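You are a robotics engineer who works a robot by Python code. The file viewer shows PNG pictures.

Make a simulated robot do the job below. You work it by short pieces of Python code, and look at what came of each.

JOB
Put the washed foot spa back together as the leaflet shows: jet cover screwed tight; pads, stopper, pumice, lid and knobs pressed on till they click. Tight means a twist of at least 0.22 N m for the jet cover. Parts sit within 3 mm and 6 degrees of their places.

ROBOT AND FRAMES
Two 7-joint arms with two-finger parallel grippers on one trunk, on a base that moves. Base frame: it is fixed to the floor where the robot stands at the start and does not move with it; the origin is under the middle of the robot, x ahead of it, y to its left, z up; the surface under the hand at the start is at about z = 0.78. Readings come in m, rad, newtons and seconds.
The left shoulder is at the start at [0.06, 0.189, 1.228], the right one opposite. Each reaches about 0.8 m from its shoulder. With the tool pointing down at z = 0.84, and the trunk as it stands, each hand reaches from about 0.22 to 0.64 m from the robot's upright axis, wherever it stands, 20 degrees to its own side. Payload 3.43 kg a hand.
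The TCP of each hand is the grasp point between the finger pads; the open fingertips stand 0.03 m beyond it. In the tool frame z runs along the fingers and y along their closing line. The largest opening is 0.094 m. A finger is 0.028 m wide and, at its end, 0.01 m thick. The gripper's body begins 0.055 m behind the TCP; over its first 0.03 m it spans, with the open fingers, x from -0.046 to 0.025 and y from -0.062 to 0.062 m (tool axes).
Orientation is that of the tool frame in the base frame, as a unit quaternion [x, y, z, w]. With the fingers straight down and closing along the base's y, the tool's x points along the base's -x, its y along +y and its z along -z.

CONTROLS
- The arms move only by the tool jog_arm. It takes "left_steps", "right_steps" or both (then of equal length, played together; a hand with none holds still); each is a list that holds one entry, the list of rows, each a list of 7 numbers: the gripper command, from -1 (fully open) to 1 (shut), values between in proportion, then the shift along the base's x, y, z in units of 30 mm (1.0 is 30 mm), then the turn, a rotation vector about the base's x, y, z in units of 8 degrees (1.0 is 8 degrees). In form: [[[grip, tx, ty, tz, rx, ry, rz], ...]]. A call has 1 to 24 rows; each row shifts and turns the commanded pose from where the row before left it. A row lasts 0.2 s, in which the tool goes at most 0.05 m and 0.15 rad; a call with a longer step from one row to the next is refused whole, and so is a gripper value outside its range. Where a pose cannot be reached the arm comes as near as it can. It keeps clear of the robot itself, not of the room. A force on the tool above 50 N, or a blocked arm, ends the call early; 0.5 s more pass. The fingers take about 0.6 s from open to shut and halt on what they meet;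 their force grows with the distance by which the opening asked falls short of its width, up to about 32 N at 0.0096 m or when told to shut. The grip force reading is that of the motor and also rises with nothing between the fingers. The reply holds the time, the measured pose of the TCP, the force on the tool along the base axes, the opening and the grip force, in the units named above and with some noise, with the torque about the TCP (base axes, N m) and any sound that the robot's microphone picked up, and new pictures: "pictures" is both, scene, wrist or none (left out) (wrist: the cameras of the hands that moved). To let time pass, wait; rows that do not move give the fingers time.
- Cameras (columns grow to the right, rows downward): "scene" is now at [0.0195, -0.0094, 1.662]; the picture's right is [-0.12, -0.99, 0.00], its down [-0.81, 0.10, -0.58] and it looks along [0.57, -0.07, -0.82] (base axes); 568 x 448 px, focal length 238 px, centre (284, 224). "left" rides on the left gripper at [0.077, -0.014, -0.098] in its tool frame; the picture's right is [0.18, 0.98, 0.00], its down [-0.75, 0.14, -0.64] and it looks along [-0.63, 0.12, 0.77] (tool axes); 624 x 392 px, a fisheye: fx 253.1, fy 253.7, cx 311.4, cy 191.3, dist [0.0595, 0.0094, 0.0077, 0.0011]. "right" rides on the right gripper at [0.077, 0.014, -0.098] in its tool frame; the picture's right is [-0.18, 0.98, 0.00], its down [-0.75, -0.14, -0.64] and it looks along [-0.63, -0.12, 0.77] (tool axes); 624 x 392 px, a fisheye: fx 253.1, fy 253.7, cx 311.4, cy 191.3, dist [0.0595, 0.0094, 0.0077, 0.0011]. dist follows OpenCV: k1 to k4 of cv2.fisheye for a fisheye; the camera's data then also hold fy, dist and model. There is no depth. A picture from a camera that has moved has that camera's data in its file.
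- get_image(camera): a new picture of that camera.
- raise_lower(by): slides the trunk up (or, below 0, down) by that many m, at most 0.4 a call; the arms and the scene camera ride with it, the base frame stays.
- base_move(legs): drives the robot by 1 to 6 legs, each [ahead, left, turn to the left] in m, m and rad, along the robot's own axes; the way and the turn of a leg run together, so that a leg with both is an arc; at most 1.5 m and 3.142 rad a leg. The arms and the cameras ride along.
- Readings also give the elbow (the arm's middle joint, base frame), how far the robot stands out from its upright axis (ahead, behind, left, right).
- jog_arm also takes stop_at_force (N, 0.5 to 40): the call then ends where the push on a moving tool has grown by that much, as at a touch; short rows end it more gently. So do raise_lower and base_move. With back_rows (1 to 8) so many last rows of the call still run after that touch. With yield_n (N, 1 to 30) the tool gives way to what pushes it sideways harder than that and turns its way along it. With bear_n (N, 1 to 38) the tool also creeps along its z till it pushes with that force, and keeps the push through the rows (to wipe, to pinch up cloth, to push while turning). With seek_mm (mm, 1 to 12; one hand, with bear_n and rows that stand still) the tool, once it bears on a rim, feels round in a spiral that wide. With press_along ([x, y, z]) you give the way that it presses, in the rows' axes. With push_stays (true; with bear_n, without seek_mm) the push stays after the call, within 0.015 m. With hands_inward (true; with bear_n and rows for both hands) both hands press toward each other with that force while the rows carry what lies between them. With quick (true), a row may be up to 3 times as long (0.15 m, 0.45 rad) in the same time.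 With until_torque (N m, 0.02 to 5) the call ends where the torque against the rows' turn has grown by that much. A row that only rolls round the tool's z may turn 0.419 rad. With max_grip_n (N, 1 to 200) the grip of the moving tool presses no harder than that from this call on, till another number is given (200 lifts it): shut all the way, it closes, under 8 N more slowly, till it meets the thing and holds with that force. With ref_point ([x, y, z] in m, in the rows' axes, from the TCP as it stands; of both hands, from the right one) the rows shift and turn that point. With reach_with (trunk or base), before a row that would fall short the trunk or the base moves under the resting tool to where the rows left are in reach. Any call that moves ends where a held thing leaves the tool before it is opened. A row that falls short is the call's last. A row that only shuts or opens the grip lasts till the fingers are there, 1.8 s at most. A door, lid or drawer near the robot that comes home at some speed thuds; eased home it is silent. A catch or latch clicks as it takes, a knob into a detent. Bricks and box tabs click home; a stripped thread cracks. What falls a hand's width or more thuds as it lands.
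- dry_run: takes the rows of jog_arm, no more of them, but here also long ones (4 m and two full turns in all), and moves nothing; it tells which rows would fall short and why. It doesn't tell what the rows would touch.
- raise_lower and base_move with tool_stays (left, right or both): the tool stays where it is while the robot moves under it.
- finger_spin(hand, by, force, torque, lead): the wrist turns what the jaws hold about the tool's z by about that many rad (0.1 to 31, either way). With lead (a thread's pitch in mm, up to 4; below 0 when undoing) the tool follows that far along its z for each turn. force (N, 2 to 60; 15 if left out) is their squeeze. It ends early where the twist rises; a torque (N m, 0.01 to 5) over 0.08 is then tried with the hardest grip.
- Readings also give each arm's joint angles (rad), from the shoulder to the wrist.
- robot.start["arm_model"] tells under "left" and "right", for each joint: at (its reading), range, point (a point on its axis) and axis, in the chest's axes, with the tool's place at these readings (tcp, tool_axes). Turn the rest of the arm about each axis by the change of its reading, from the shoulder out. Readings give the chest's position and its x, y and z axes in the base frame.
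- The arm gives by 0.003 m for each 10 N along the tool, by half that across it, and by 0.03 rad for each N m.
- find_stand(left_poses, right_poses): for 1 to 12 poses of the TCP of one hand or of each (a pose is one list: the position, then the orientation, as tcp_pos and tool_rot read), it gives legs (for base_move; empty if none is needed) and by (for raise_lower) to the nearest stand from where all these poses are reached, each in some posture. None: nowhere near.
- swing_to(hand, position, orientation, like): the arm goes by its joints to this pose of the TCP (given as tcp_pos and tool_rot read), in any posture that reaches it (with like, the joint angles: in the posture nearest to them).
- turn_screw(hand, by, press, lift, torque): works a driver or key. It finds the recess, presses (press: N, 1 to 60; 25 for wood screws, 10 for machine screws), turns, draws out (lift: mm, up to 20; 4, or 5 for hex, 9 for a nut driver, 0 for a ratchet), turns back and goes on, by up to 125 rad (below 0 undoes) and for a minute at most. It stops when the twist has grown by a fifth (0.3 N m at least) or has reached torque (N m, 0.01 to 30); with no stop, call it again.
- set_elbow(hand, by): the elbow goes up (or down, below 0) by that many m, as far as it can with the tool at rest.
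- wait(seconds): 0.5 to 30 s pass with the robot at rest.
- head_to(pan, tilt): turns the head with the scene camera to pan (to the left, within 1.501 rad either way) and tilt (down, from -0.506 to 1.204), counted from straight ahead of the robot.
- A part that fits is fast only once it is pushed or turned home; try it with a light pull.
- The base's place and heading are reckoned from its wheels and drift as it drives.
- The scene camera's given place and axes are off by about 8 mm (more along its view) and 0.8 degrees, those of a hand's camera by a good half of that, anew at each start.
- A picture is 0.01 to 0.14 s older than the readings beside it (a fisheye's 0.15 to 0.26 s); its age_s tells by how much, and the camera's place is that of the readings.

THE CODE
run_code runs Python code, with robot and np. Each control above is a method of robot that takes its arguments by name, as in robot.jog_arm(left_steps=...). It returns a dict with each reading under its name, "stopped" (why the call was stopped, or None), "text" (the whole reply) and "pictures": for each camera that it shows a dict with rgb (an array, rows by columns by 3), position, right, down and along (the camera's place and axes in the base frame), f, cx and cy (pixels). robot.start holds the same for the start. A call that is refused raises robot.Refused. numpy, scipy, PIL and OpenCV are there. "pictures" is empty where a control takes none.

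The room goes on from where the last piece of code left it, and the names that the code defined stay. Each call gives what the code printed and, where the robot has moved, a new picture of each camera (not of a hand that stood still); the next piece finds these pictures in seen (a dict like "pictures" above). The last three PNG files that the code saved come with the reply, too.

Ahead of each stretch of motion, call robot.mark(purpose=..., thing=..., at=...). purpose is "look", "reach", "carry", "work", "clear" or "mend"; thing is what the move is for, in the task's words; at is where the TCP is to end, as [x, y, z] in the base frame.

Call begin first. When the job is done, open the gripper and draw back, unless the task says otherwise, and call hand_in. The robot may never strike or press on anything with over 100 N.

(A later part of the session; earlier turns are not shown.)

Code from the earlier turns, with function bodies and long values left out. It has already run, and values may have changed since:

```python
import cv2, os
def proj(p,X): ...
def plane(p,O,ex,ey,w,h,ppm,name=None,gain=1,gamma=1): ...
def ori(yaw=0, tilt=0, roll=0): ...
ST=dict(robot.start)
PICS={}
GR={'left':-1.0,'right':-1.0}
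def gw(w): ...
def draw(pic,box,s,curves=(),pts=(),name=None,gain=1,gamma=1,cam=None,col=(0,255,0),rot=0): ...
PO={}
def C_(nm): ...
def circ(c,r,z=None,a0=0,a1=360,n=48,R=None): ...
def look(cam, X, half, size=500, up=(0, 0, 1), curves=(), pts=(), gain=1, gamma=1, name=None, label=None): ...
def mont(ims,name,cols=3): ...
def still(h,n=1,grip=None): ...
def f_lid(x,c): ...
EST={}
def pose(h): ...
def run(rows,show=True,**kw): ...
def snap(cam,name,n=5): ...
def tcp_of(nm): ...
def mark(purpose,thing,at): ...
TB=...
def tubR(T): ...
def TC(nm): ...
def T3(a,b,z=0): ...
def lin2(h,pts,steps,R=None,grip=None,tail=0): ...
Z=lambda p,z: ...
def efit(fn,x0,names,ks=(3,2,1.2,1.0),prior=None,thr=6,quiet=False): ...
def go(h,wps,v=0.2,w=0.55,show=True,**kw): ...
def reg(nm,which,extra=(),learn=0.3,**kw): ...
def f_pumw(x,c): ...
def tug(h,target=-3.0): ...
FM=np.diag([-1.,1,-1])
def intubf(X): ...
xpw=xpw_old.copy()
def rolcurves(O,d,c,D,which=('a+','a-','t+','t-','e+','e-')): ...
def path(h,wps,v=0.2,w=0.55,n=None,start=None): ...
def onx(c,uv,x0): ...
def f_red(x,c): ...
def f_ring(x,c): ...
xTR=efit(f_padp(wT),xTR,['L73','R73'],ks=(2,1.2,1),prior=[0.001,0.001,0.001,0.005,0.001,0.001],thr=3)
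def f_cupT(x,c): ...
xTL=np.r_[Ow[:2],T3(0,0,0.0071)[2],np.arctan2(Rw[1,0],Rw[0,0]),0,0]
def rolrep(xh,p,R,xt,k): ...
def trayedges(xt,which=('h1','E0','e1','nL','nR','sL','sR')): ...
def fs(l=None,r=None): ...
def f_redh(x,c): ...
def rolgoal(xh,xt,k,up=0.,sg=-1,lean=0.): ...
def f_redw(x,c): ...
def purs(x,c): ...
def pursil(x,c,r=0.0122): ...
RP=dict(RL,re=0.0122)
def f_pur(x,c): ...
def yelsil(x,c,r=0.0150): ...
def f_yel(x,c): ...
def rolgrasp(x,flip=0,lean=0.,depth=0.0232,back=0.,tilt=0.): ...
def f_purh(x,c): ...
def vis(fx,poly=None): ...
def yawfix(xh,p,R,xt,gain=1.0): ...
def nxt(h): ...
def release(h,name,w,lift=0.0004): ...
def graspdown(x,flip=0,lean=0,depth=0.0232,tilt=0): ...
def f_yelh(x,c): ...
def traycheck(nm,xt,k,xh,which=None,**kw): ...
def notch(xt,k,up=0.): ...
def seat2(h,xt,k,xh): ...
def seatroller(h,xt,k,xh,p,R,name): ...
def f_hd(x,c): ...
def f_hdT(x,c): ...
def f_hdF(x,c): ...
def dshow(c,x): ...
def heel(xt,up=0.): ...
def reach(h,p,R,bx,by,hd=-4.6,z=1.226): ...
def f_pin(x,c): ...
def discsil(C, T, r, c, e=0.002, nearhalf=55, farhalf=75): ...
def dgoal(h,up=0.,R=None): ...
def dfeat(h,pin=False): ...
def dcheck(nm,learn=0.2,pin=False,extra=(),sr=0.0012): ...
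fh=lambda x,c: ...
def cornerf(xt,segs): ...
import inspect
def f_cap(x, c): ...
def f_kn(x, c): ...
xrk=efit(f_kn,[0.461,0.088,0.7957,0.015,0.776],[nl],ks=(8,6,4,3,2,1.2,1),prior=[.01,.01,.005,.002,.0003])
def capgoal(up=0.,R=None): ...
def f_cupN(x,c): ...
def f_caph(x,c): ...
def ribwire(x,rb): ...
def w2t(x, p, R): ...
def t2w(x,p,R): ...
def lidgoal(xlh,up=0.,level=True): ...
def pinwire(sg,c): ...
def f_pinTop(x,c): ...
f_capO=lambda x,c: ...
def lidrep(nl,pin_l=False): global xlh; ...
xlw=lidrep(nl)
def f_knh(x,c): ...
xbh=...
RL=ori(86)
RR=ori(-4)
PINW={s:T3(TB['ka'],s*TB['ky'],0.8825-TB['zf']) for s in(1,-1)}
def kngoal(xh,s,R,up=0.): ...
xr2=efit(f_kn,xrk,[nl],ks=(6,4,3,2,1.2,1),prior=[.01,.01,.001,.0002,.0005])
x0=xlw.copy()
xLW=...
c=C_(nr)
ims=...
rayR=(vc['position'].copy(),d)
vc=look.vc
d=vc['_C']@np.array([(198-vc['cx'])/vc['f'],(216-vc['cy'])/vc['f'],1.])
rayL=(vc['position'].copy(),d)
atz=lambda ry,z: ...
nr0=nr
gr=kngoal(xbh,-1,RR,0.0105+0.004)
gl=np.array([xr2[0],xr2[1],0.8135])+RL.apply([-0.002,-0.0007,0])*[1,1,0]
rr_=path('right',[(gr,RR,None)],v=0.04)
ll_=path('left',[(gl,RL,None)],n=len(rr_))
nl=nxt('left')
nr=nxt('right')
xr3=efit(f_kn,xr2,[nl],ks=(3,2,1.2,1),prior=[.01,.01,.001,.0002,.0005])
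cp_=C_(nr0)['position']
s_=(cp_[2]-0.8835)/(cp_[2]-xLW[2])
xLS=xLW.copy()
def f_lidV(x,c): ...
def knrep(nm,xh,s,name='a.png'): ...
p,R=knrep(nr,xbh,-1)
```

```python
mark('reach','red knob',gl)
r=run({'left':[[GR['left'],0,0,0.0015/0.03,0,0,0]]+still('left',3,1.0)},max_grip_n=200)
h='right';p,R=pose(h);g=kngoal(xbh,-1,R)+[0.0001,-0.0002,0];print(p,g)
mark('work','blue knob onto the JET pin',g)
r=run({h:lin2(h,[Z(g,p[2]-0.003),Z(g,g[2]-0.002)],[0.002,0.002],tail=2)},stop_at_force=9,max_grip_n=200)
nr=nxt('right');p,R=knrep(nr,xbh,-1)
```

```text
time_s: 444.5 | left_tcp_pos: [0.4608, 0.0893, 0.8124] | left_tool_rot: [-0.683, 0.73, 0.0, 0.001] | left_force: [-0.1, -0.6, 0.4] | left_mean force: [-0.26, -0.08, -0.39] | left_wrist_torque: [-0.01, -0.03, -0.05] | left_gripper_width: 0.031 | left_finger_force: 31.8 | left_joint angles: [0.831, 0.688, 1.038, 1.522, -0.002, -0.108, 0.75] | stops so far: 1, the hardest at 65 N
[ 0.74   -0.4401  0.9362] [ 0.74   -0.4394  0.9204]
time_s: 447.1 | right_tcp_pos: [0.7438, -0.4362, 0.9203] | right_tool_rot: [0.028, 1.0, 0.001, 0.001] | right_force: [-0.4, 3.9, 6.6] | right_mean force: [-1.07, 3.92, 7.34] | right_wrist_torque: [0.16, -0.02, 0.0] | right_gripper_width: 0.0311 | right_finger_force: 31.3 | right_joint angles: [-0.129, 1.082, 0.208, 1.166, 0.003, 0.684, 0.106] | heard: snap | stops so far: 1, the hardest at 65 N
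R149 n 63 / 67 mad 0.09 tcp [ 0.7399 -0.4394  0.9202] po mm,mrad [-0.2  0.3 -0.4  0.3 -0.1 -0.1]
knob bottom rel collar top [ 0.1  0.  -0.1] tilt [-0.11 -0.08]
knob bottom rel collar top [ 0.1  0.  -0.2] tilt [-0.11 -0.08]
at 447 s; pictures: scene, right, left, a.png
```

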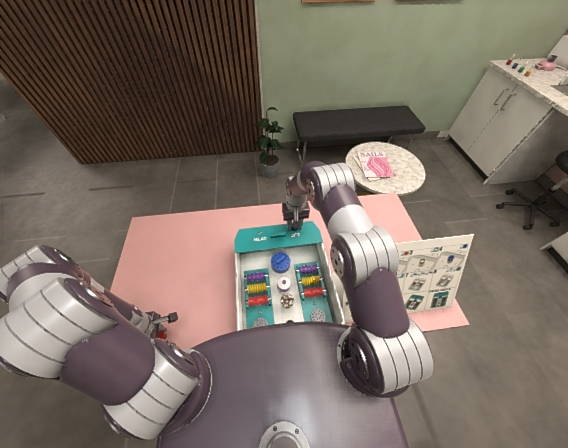

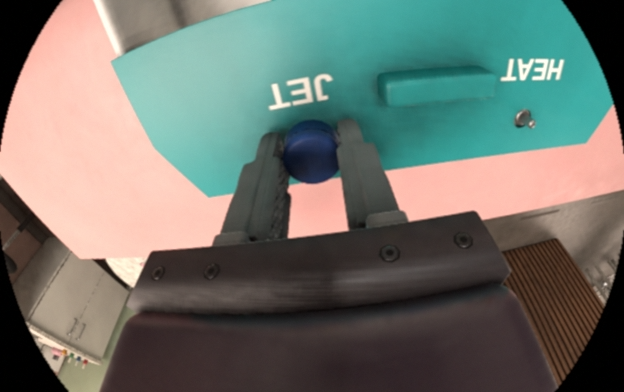

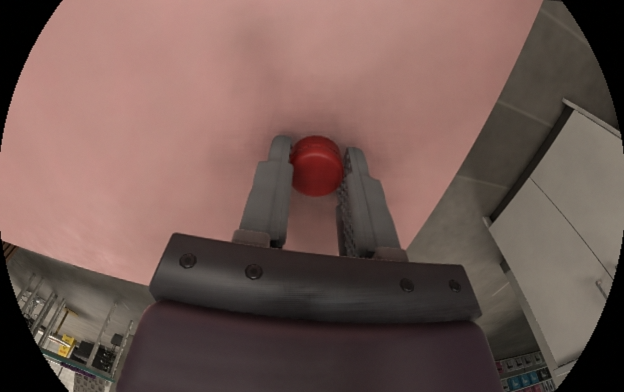

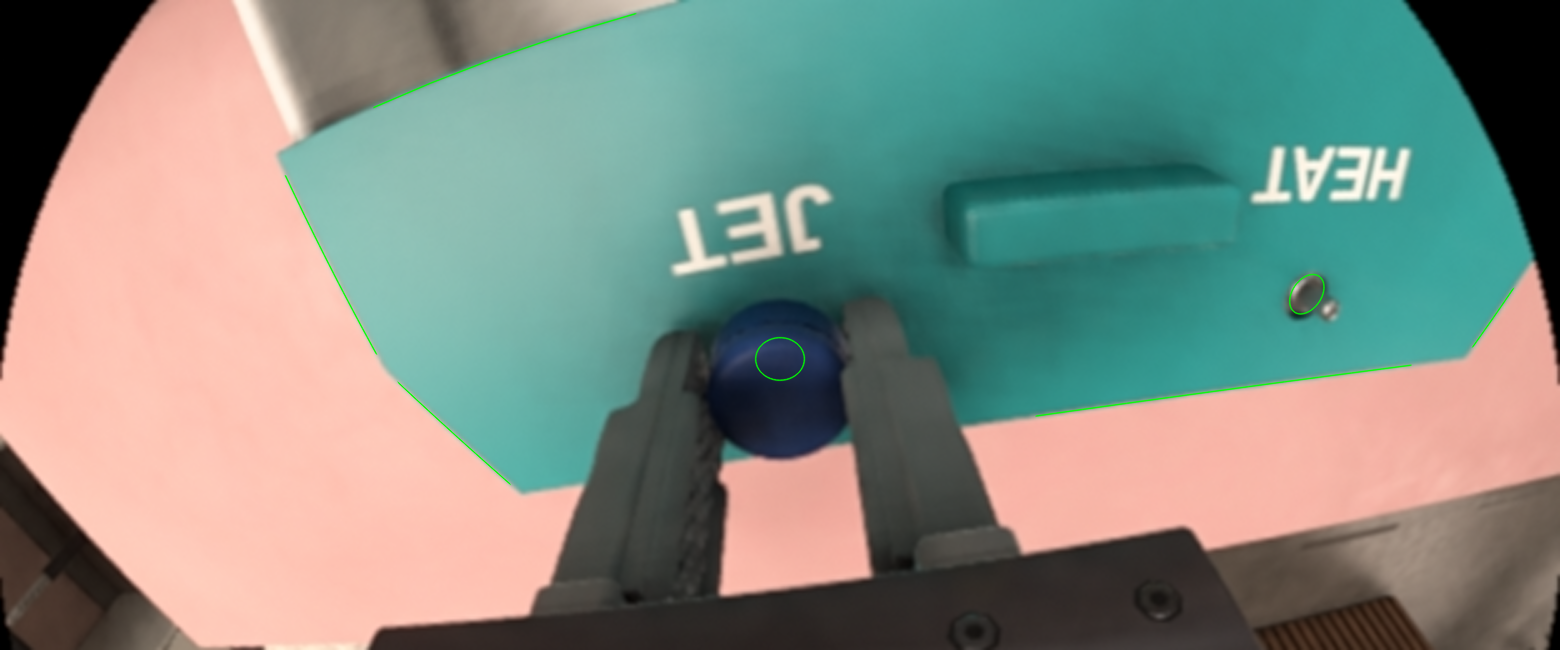

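```python
r=tug('right',-3.0)
Fz=ST['right_mean force'][2];print(Fz)
mark('clear','blue knob',[0.73,-0.58,1.02])
r=run({'right':still('right',3,gw(0.05))})
nl=nxt('left');nr=nxt('right')
xrh=efit(f_knh,[-0.001,0.0007,-0.0185,0.0156,-0.0366],[TC(nl)],ks=(4,3,2,1.2,1),prior=[.003,.003,.001,.0002,.0006])
draw(PICS[nl],(260,110,370,210),7,f_knh(xrh,TC(nl)),cam=TC(nl),name='a.png')
```

```text
time_s: 448.4 | right_tcp_pos: [0.7438, -0.4363, 0.9203] | right_tool_rot: [0.027, 1.0, 0.003, 0.001] | right_force: [-0.1, 2.2, -0.3] | right_mean force: [-0.3, 2.62, -0.07] | right_wrist_torque: [0.25, -0.05, 0.03] | right_gripper_width: 0.0311 | right_finger_force: 31.6 | right_joint angles: [-0.129, 1.077, 0.211, 1.171, 0.01, 0.682, 0.099] | stops so far: 1, the hardest at 65 N
-0.07
time_s: 449.4 | right_tcp_pos: [0.7445, -0.4369, 0.9199] | right_tool_rot: [0.028, 1.0, -0.002, -0.002] | right_force: [-0.4, 0.6, -0.1] | right_mean force: [0.03, 0.79, -0.25] | right_wrist_torque: [0.02, 0.01, -0.01] | right_gripper_width: 0.0497 | right_finger_force: 0.1 | right_joint angles: [-0.133, 1.079, 0.208, 1.168, -0.005, 0.688, 0.115] | stops so far: 1, the hardest at 65 N
fit [-0.0007  0.0009 -0.0181  0.0157 -0.0366] n 34 of 36 mad px 0.12
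at 449 s; pictures: scene, right, a.png
```

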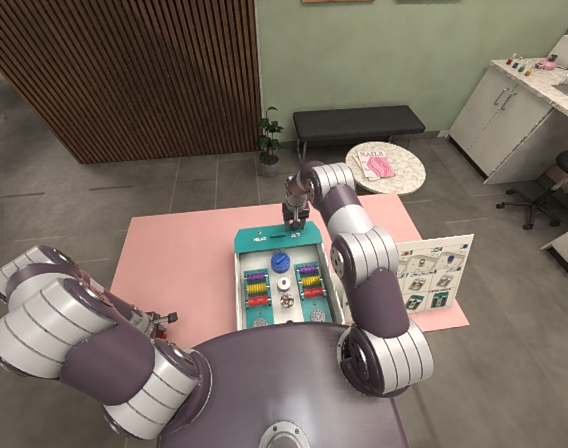

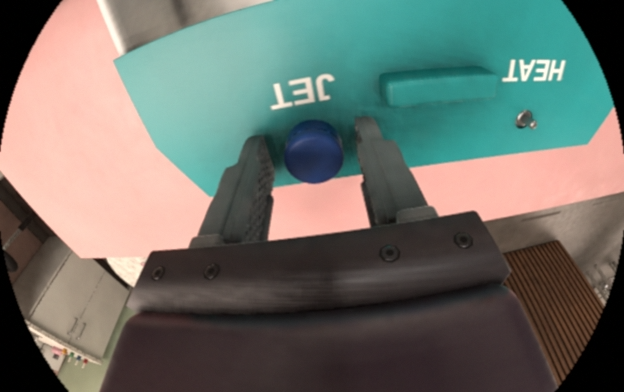

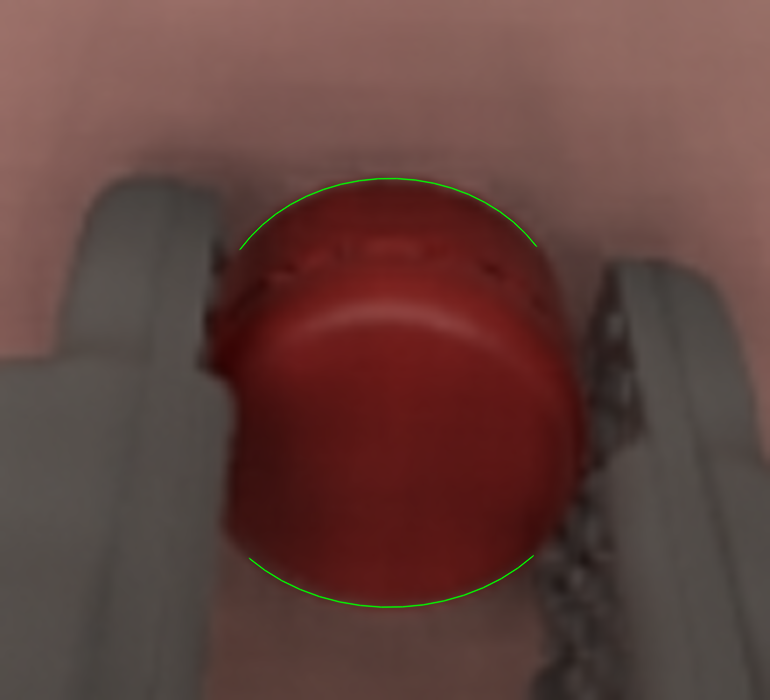

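```python
pl=pose('left')[0];pr=pose('right')[0];RL2=ori(-4)
gl=kngoal(xrh,1,RL2,0.045)
lw=[(Z(pl,0.86),ori(86),None,0.15),(np.array([0.56,-0.05,0.965]),ori(55),None),(Z(gl,0.975)+[-0.015,0.025,0],RL2,None),(gl,RL2,None,0.08)]
rw=[(Z(pr,0.96),RR,None,0.1),(np.array([0.735,-0.50,1.0]),RR,None),(np.array([0.72,-0.60,1.02]),RR,None)]
ll_=path('left',lw);n=len(ll_);rr_=path('right',rw,n=12);rr_+=still('right',n-12);print(n)
t=robot.dry_run(left_steps=[ll_[:24]],right_steps=[rr_[:24]])['text'];print(t[:200])
A=pl+np.cumsum(np.array(ll_)[:,1:4],0)*0.03;B=pr+np.cumsum(np.array(rr_)[:,1:4],0)*0.03;print(np.c_[A,B,A[:,1]-B[:,1]].round(3))
if 'every row' in t and (A[:,1]-B[:,1]).min()>0.22:
    mark('carry','red knob to the HEAT pin',kngoal(xrh,1,RL2))
    r=run({'left':ll_,'right':rr_});nl=nxt('left');nr=nxt('right');print(nl,nr)
    p,R=knrep(nl,xrh,1)
    c=C_(nl);mont([look(c,PINW[1]+[0,0,0.003],0.015,400),look(c,PINW[1]+[0,0,0.003],0.015,400,curves=[circ(PINW[1],0.0057,PINW[1][2]),circ(PINW[1],0.0029,PINW[1][2])])],'b.png',2)
```

```text
20
every row is in reach
[[ 0.464  0.088  0.819  0.74  -0.44   0.922  0.529]
 [ 0.464  0.087  0.841  0.74  -0.44   0.93   0.527]
 [ 0.473  0.075  0.867  0.74  -0.441  0.942  0.515]
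 [ 0.49   0.05   0.889  0.74  -0.446  0.956  0.496]
 [ 0.509  0.022  0.91   0.739 -0.459  0.971  0.481]
 [ 0.529 -0.005  0.931  0.737 -0.48   0.986  0.475]
 [ 0.548 -0.033  0.951  0.734 -0.504  0.997  0.472]
 [ 0.567 -0.059  0.963  0.73  -0.53   1.006  0.472]
 [ 0.586 -0.083  0.966  0.726 -0.557  1.011  0.474]
 [ 0.604 -0.107  0.968  0.723 -0.581  1.016  0.474]
 [ 0.623 -0.131  0.969  0.721 -0.595  1.019  0.464]
 [ 0.641 -0.155  0.97   0.72  -0.6    1.02   0.445]
 [ 0.66  -0.179  0.971  0.72  -0.6    1.02   0.421]
 [ 0.678 -0.203  0.972  0.72  -0.6    1.02   0.397]
 [ 0.697 -0.227  0.973  0.72  -0.6    1.02   0.373]
 [ 0.715 -0.251  0.974  0.72  -0.6    1.02   0.349]
 [ 0.731 -0.272  0.974  0.72  -0.6    1.02   0.328]
 [ 0.742 -0.288  0.97   0.72  -0.6    1.02   0.312]
 [ 0.748 -0.298  0.966  0.72  -0.6    1.02   0.302]
 [ 0.75  -0.301  0.965  0.72  -0.6    1.02   0.299]]
time_s: 454.5 | left_tcp_pos: [0.7519, -0.2981, 0.9658] | left_tool_rot: [0.029, 1.0, 0.001, -0.002] | left_force: [-0.2, 0.1, 0.4] | left_wrist_torque: [-0.02, 0.01, 0.01] | left_gripper_width: 0.031 | left_finger_force: 31.7 | left_joint angles: [-0.335, 1.112, 0.019, 1.194, 0.0, 0.817, 0.353] | right_tcp_pos: [0.7246, -0.5997, 1.0195] | right_tool_rot: [0.028, 1.0, 0.003, -0.002] | right_force: [-0.6, -0.3, 0.4] | right_wrist_torque: [-0.02, -0.01, -0.01] | right_gripper_width: 0.0497 | right_finger_force: 0.0 | right_joint angles: [0.194, 0.752, 0.398, 1.117, 0.005, 0.874, -0.218] | stops so far: 1, the hardest at 65 N
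L152 R153
L152 n 80 / 84 mad 0.09 tcp [ 0.75   -0.3032  0.966 ] po mm,mrad [ 0.6 -1.1  0.1 -0.7 -0.1 -2.7]
knob bottom rel collar top [ 0.3 -2.  45.9] tilt [ 0.07 -0.06]
knob bottom rel collar top [ 0.4 -2.  46. ] tilt [ 0.07 -0.06]
at 454 s; pictures: scene, right, left, a.png, b.png
```

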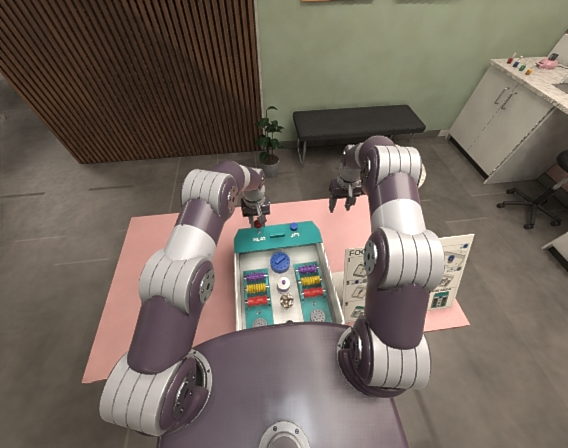

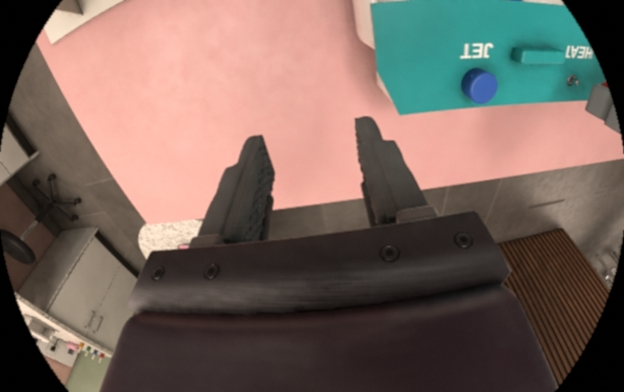

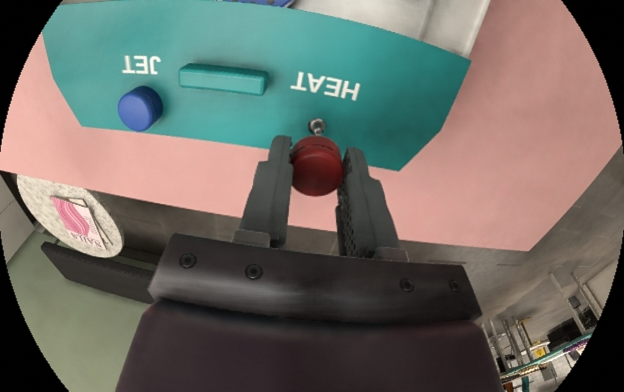

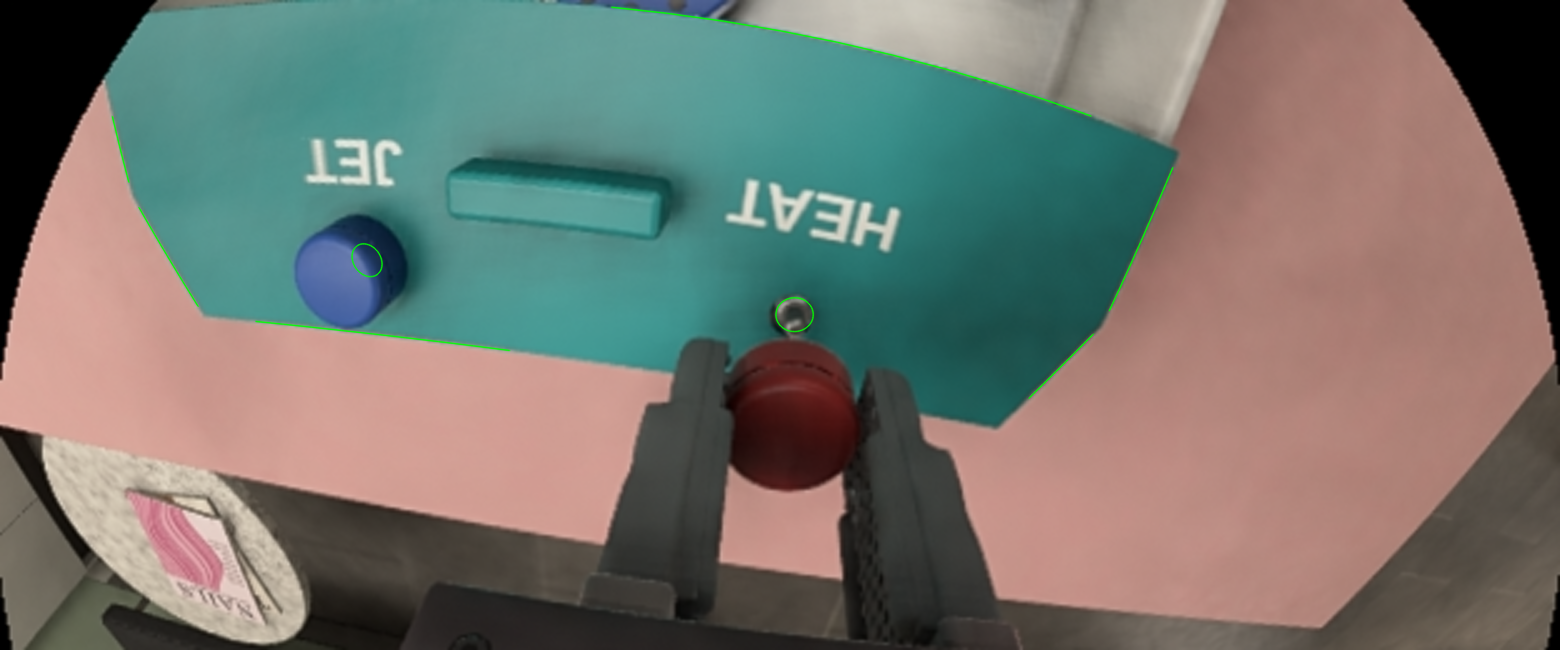

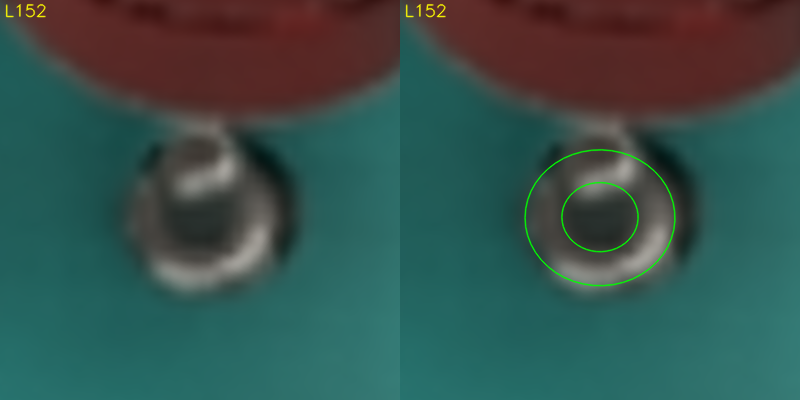

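```python
h='left';p,R=pose(h);g=kngoal(xrh,1,R,0.0155)
r=run({h:path(h,[(g,R,None)],v=0.04)})
nl=nxt('left');p,R=knrep(nl,xrh,1)
```

```text
time_s: 456.0 | left_tcp_pos: [0.7532, -0.2968, 0.9359] | left_tool_rot: [0.029, 1.0, 0.001, -0.002] | left_force: [-0.5, -0.4, 0.4] | left_wrist_torque: [0.01, 0.01, -0.01] | left_gripper_width: 0.031 | left_finger_force: 31.5 | left_joint angles: [-0.332, 1.173, 0.033, 1.157, -0.002, 0.777, 0.351] | stops so far: 1, the hardest at 65 N
L154 n 76 / 79 mad 0.1 tcp [ 0.7499 -0.3007  0.9366] po mm,mrad [-0.5 -0.2  0.8 -0.4 -0.3 -1. ]
knob bottom rel collar top [ 0.1  0.5 16.5] tilt [ 0.18 -0.1 ]
knob bottom rel collar top [-0.4  0.5 16.4] tilt [ 0.18 -0.1 ]
at 456 s; pictures: scene, left, a.png
```

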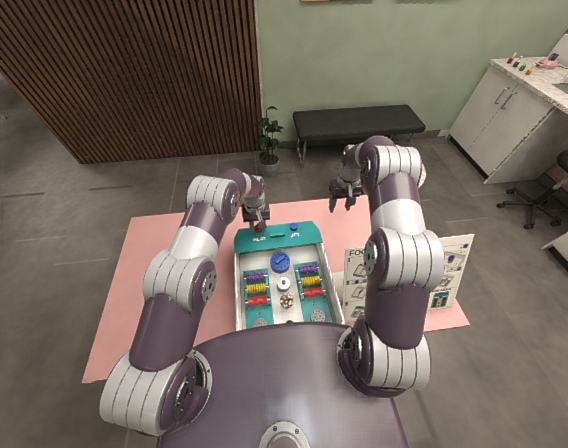

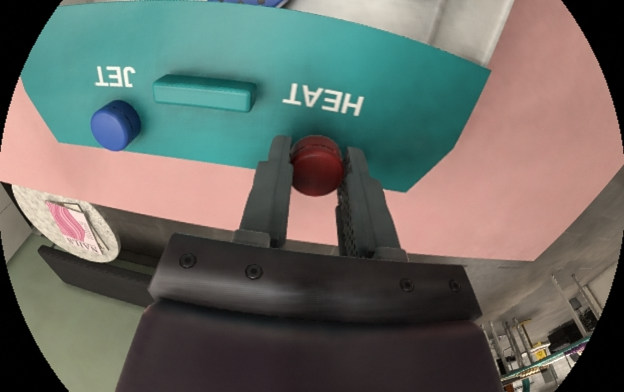

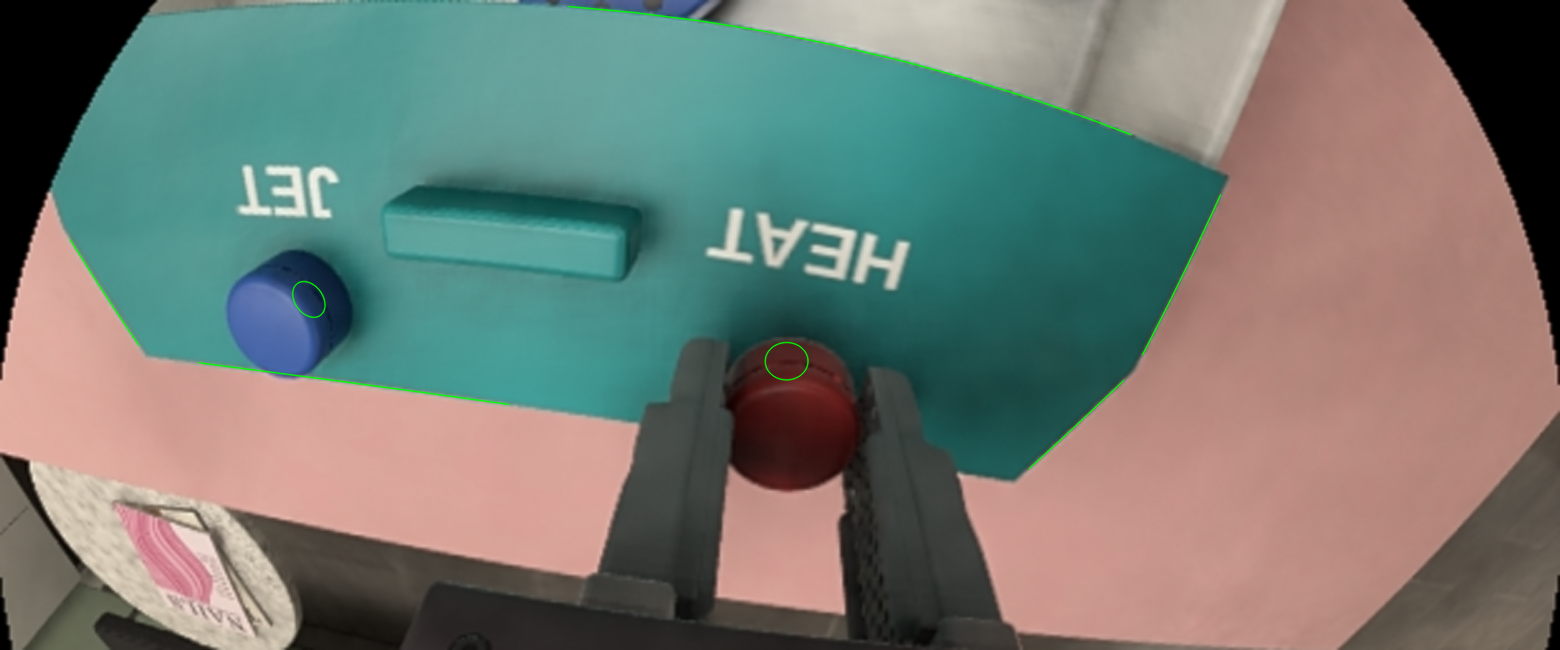

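```python
h='left';p,R=pose(h);g=kngoal(xrh,1,R)+[0.0001,0,0];print(p,g)
mark('work','red knob onto the HEAT pin',g)
r=run({h:lin2(h,[Z(g,p[2]-0.003),Z(g,g[2]-0.003)],[0.002,0.002],tail=2)},stop_at_force=14)
nl=nxt('left');p,R=knrep(nl,xrh,1)
```

```text
[ 0.7499 -0.3007  0.9366] [ 0.7499 -0.3012  0.9201]
time_s: 458.7 | left_tcp_pos: [0.7532, -0.2967, 0.9203] | left_tool_rot: [0.029, 1.0, 0.0, -0.001] | left_force: [-2.4, 0.2, 9.8] | left_mean force: [-2.13, 0.62, 8.35] | left_wrist_torque: [-0.05, -0.01, 0.04] | left_gripper_width: 0.031 | left_finger_force: 32.3 | left_joint angles: [-0.332, 1.215, 0.038, 1.126, 0.0, 0.759, 0.349] | heard: snap | stops so far: 1, the hardest at 65 N
L155 n 71 / 76 mad 0.1 tcp [ 0.7498 -0.301   0.9198] po mm,mrad [-1.1 -0.5  0.5 -0.1 -0.8 -0.7]
knob bottom rel collar top [ 0.1  0.1 -0.3] tilt [-0.01  0.01]
knob bottom rel collar top [ 0.1  0.3 -0.3] tilt [-0.01  0.01]
at 459 s; pictures: scene, left, a.png
```

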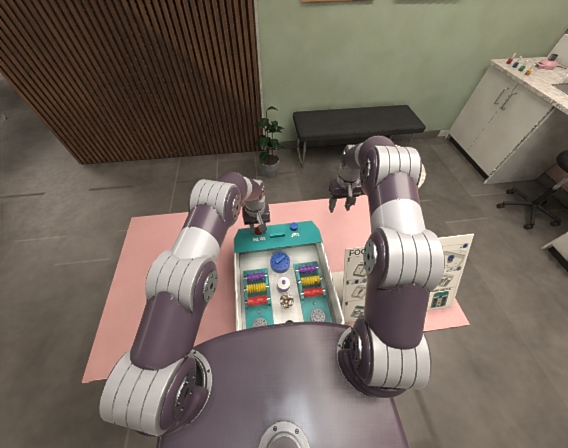

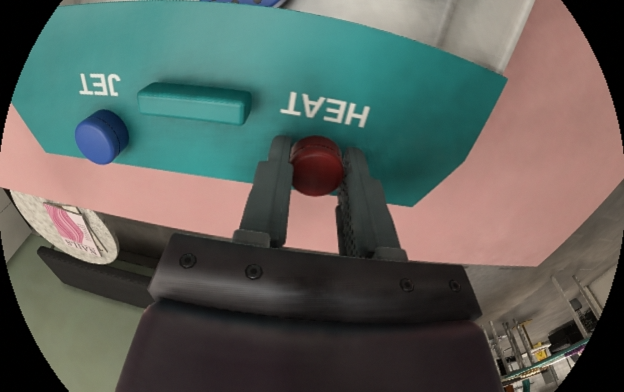

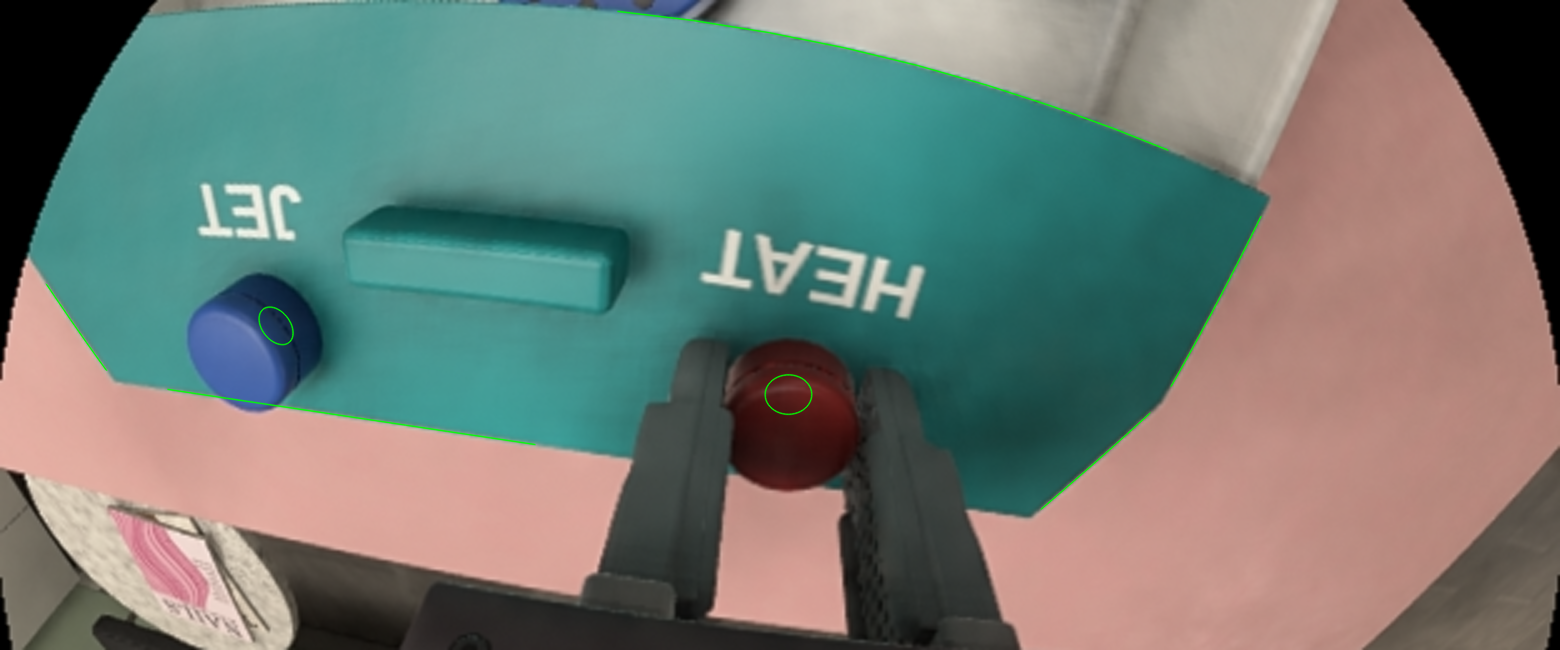

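```python
r=tug('left',-5.0)
Fz=ST['left_mean force'][2];print(Fz)
fin=np.array([0.52,-0.13,1.03])
mark('clear','red knob',fin)
r=run({'left':still('left',3,gw(0.05))})
pl=pose('left')[0]
r=go('left',[(Z(pl,0.965),RL2,None,0.1),(np.array([0.70,-0.265,1.01]),ori(-12),None),(fin,ori(-55),None)])
nl=nxt('left');nr=nxt('right');snap('scene','SF',10);print(nl,nr)
```

```text
time_s: 460.0 | left_tcp_pos: [0.7532, -0.2967, 0.9204] | left_tool_rot: [0.029, 1.0, 0.0, -0.001] | left_force: [2.1, -0.9, -0.2] | left_mean force: [1.41, -1.05, 0.09] | left_wrist_torque: [-0.05, -0.12, 0.01] | left_gripper_width: 0.031 | left_finger_force: 31.9 | left_joint angles: [-0.332, 1.204, 0.044, 1.138, 0.0, 0.75, 0.351] | stops so far: 1, the hardest at 65 N
0.09
time_s: 461.1 | left_tcp_pos: [0.7524, -0.2963, 0.9205] | left_tool_rot: [0.029, 1.0, 0.0, -0.001] | left_force: [-0.1, -1.0, 0.8] | left_mean force: [0.57, -0.41, -0.17] | left_wrist_torque: [0.04, 0.01, -0.01] | left_gripper_width: 0.05 | left_finger_force: 0.0 | left_joint angles: [-0.332, 1.204, 0.044, 1.138, -0.002, 0.752, 0.351] | stops so far: 1, the hardest at 65 N
time_s: 464.3 | left_tcp_pos: [0.5257, -0.1285, 1.0287] | left_tool_rot: [0.456, 0.89, 0.0, 0.001] | left_force: [0.8, -0.4, -1.4] | left_wrist_torque: [-0.02, -0.02, 0.0] | left_gripper_width: 0.05 | left_finger_force: 0.0 | left_joint angles: [-0.079, 0.239, 0.377, 2.292, 0.005, 0.23, -0.799] | stops so far: 1, the hardest at 65 N
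L156 R157
at 464 s; pictures: scene, left
```

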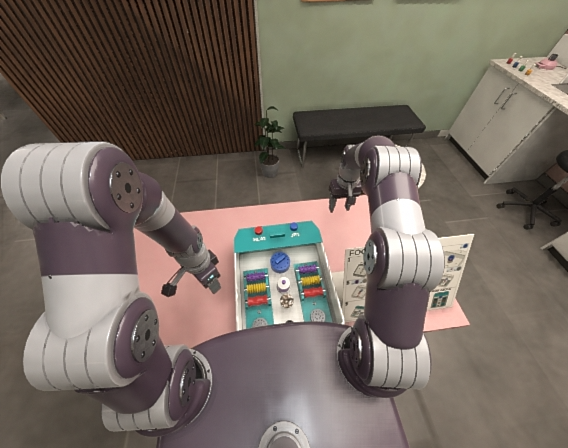

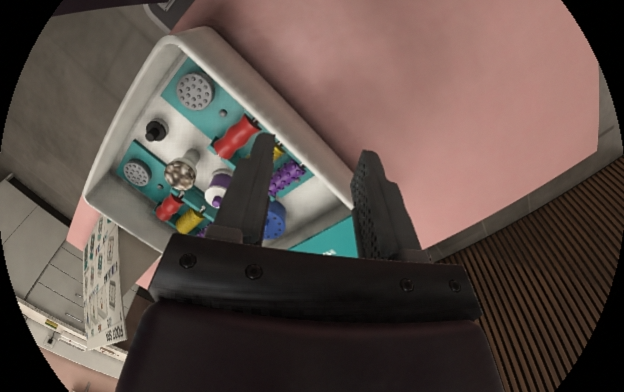

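```python
look(C_('SF'),T3(-0.06,0,0.03),0.26,900,name='a.png',label='scene')
print([n for n in PICS if n[1:].isdigit() and int(n[1:])>=139])
def tubtop(nm,z,ppm=2400):
    O=T3(0.03,0.17,z-TB['zf']);Rt=tubR(TB);im=plane(C_(nm),O,-Rt[:,1],-Rt[:,0],0.34,0.31,ppm)
    im=im.copy()
    for b in(0.1,-0.1,0): cv2.line(im,(int((0.17-b)*ppm),0),(int((0.17-b)*ppm),im.shape[0]),(0,255,0),1)
    cv2.putText(im,nm,(5,18),0,0.6,(255,255,0),1);return im
print(notch(xTR,0),notch(xTL,0))
za=float(np.ravel(notch(xTR,0))[2]) if not isinstance(notch(xTR,0),tuple) else notch(xTR,0)[0][2]
PO.pop('L156',None);reg('L156',[],extra=[(f_pumw,xpw),trayedges(xTR,('sL','e1')),trayedges(xTL,('sR','e1'))],learn=0,ks=(4,3,2,1.2,1))
mont([tubtop('L141',za),tubtop('L156',za)],'b.png',2)
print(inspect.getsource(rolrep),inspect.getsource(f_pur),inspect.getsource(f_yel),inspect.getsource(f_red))
```

```text
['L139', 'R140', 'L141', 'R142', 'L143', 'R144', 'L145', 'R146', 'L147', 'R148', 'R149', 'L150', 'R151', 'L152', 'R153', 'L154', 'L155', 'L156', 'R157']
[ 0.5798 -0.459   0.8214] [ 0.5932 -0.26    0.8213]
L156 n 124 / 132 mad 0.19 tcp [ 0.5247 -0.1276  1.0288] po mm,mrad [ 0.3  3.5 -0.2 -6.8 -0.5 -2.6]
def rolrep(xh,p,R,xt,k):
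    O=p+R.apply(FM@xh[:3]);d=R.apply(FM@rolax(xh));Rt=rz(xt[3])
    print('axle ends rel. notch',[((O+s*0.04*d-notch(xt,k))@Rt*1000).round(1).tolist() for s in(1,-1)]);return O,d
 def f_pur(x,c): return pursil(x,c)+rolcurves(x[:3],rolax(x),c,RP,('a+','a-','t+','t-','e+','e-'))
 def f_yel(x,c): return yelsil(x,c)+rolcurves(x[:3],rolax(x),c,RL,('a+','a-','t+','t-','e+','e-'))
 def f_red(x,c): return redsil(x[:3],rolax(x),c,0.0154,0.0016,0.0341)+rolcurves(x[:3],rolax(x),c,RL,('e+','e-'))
at 464 s; pictures: a.png, b.png
```

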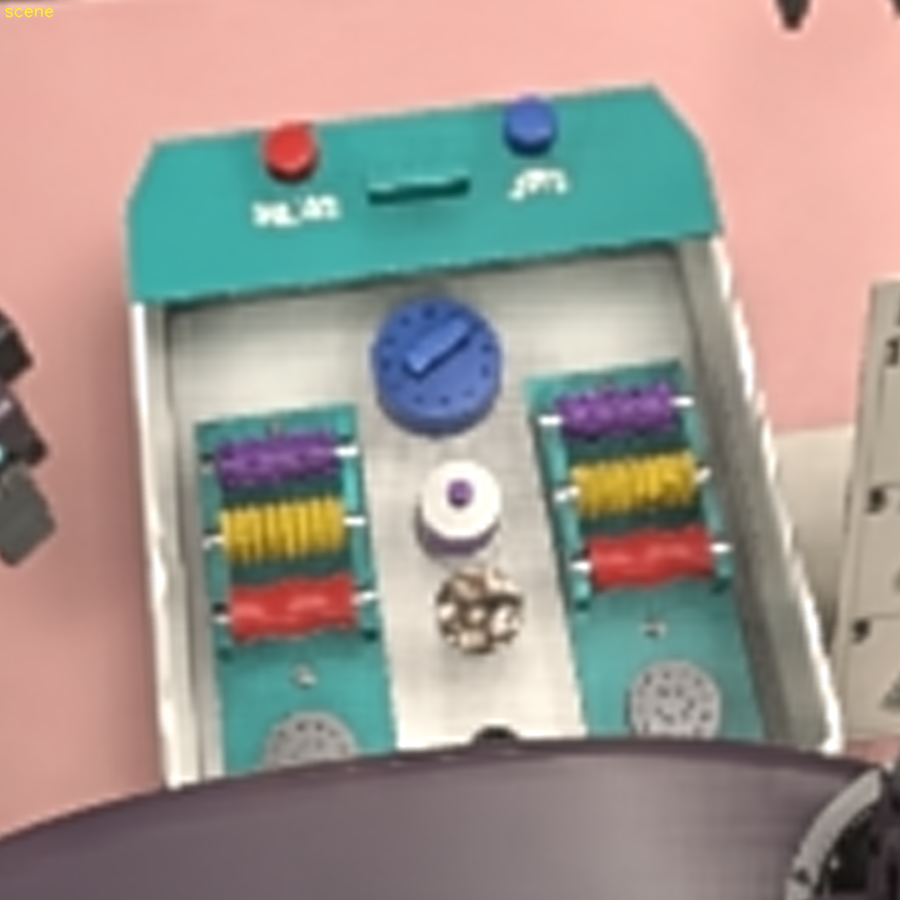

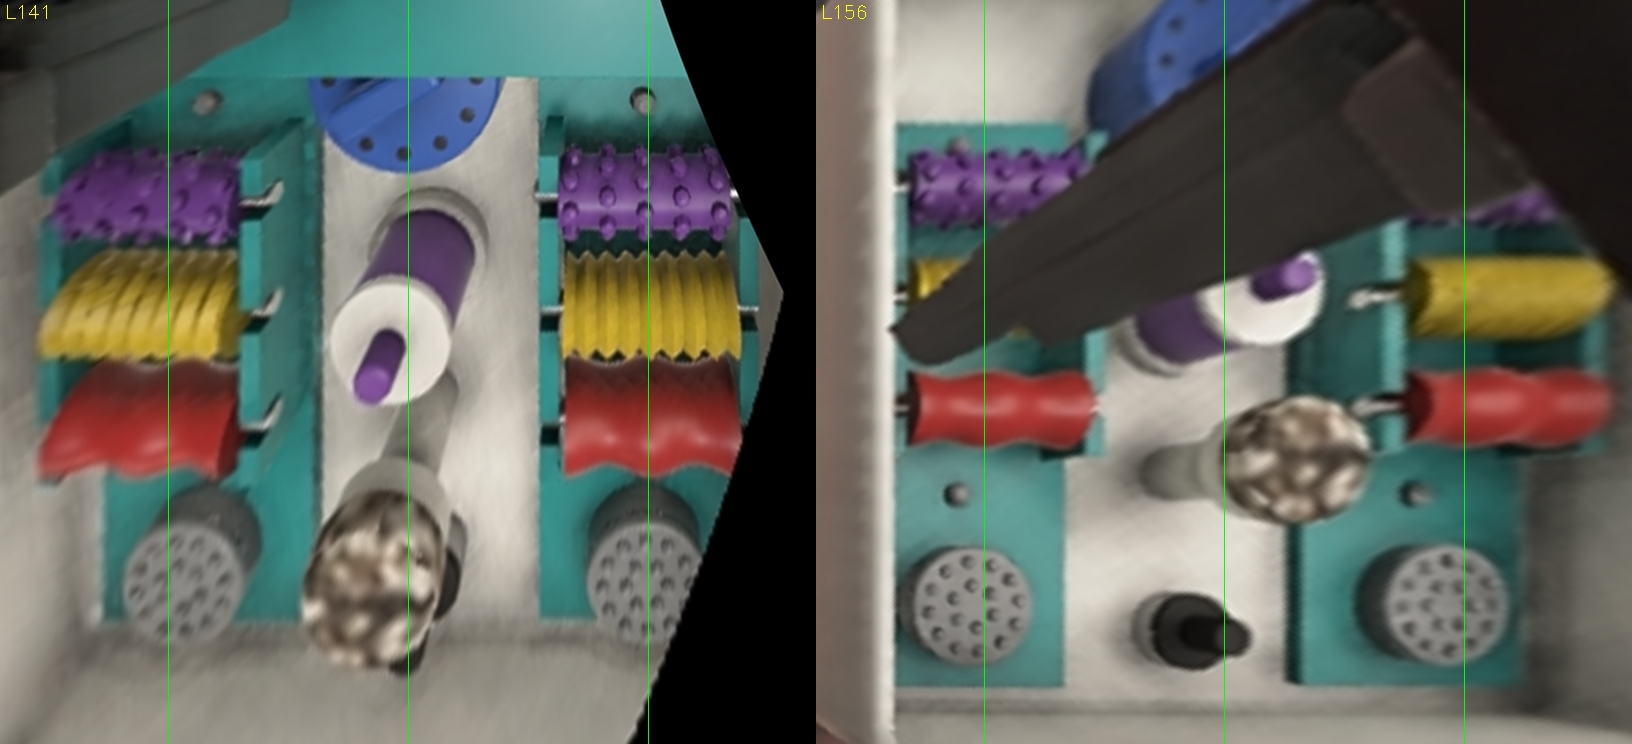

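```python
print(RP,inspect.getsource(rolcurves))
def strip(nm,side,z,ppm=6000):
    b0=0.16 if side>0 else -0.04
    O=T3(-0.025,b0,z-TB['zf']);Rt=tubR(TB);im=plane(C_(nm),O,-Rt[:,1],-Rt[:,0],0.12,0.14,ppm).copy()
    ov=im.copy()
    for db in(-0.0341,0.0341,0): u=int(round((b0-side*0.1-db)*ppm));cv2.line(ov,(u,0),(u,im.shape[0]),(0,255,0),1)
    for k in range(3):
        a=intubf(notch(xTR if side<0 else xTL,k))[0];v=int(round((-0.025-a)*ppm));cv2.line(ov,(0,v),(im.shape[1],v),(0,255,0),1)
    im=cv2.addWeighted(im,0.4,ov,0.6,0);cv2.putText(im,nm,(5,18),0,0.6,(255,255,0),1);return im
print(intubf(xTR[:3]),intubf(xTL[:3]),np.degrees([xTR[3],xTL[3],TB['yaw']]))
mont([strip('L141',-1,za),strip('L156',1,za)],'a.png',2)
mont([strip('R125',-1,za),strip('L129',1,za)],'b.png',2)
```

```text
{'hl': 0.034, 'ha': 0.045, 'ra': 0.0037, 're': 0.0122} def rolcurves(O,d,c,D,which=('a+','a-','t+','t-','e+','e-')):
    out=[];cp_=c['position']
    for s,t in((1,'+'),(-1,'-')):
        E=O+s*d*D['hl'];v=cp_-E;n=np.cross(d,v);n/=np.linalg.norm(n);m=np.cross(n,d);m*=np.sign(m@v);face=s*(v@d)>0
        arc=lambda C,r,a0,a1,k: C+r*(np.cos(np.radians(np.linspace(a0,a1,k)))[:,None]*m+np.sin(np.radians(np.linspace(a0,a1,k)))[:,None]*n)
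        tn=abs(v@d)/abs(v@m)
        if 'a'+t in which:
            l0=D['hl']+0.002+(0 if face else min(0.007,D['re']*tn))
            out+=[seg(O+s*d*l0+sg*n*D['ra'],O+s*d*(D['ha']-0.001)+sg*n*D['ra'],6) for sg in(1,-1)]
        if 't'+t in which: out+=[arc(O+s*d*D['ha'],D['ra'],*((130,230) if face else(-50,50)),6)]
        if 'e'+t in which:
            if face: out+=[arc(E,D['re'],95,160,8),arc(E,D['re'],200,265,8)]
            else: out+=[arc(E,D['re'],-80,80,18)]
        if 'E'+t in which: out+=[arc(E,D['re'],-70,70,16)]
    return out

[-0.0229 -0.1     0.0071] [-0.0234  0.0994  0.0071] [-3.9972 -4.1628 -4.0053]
at 464 s; pictures: a.png, b.png
```

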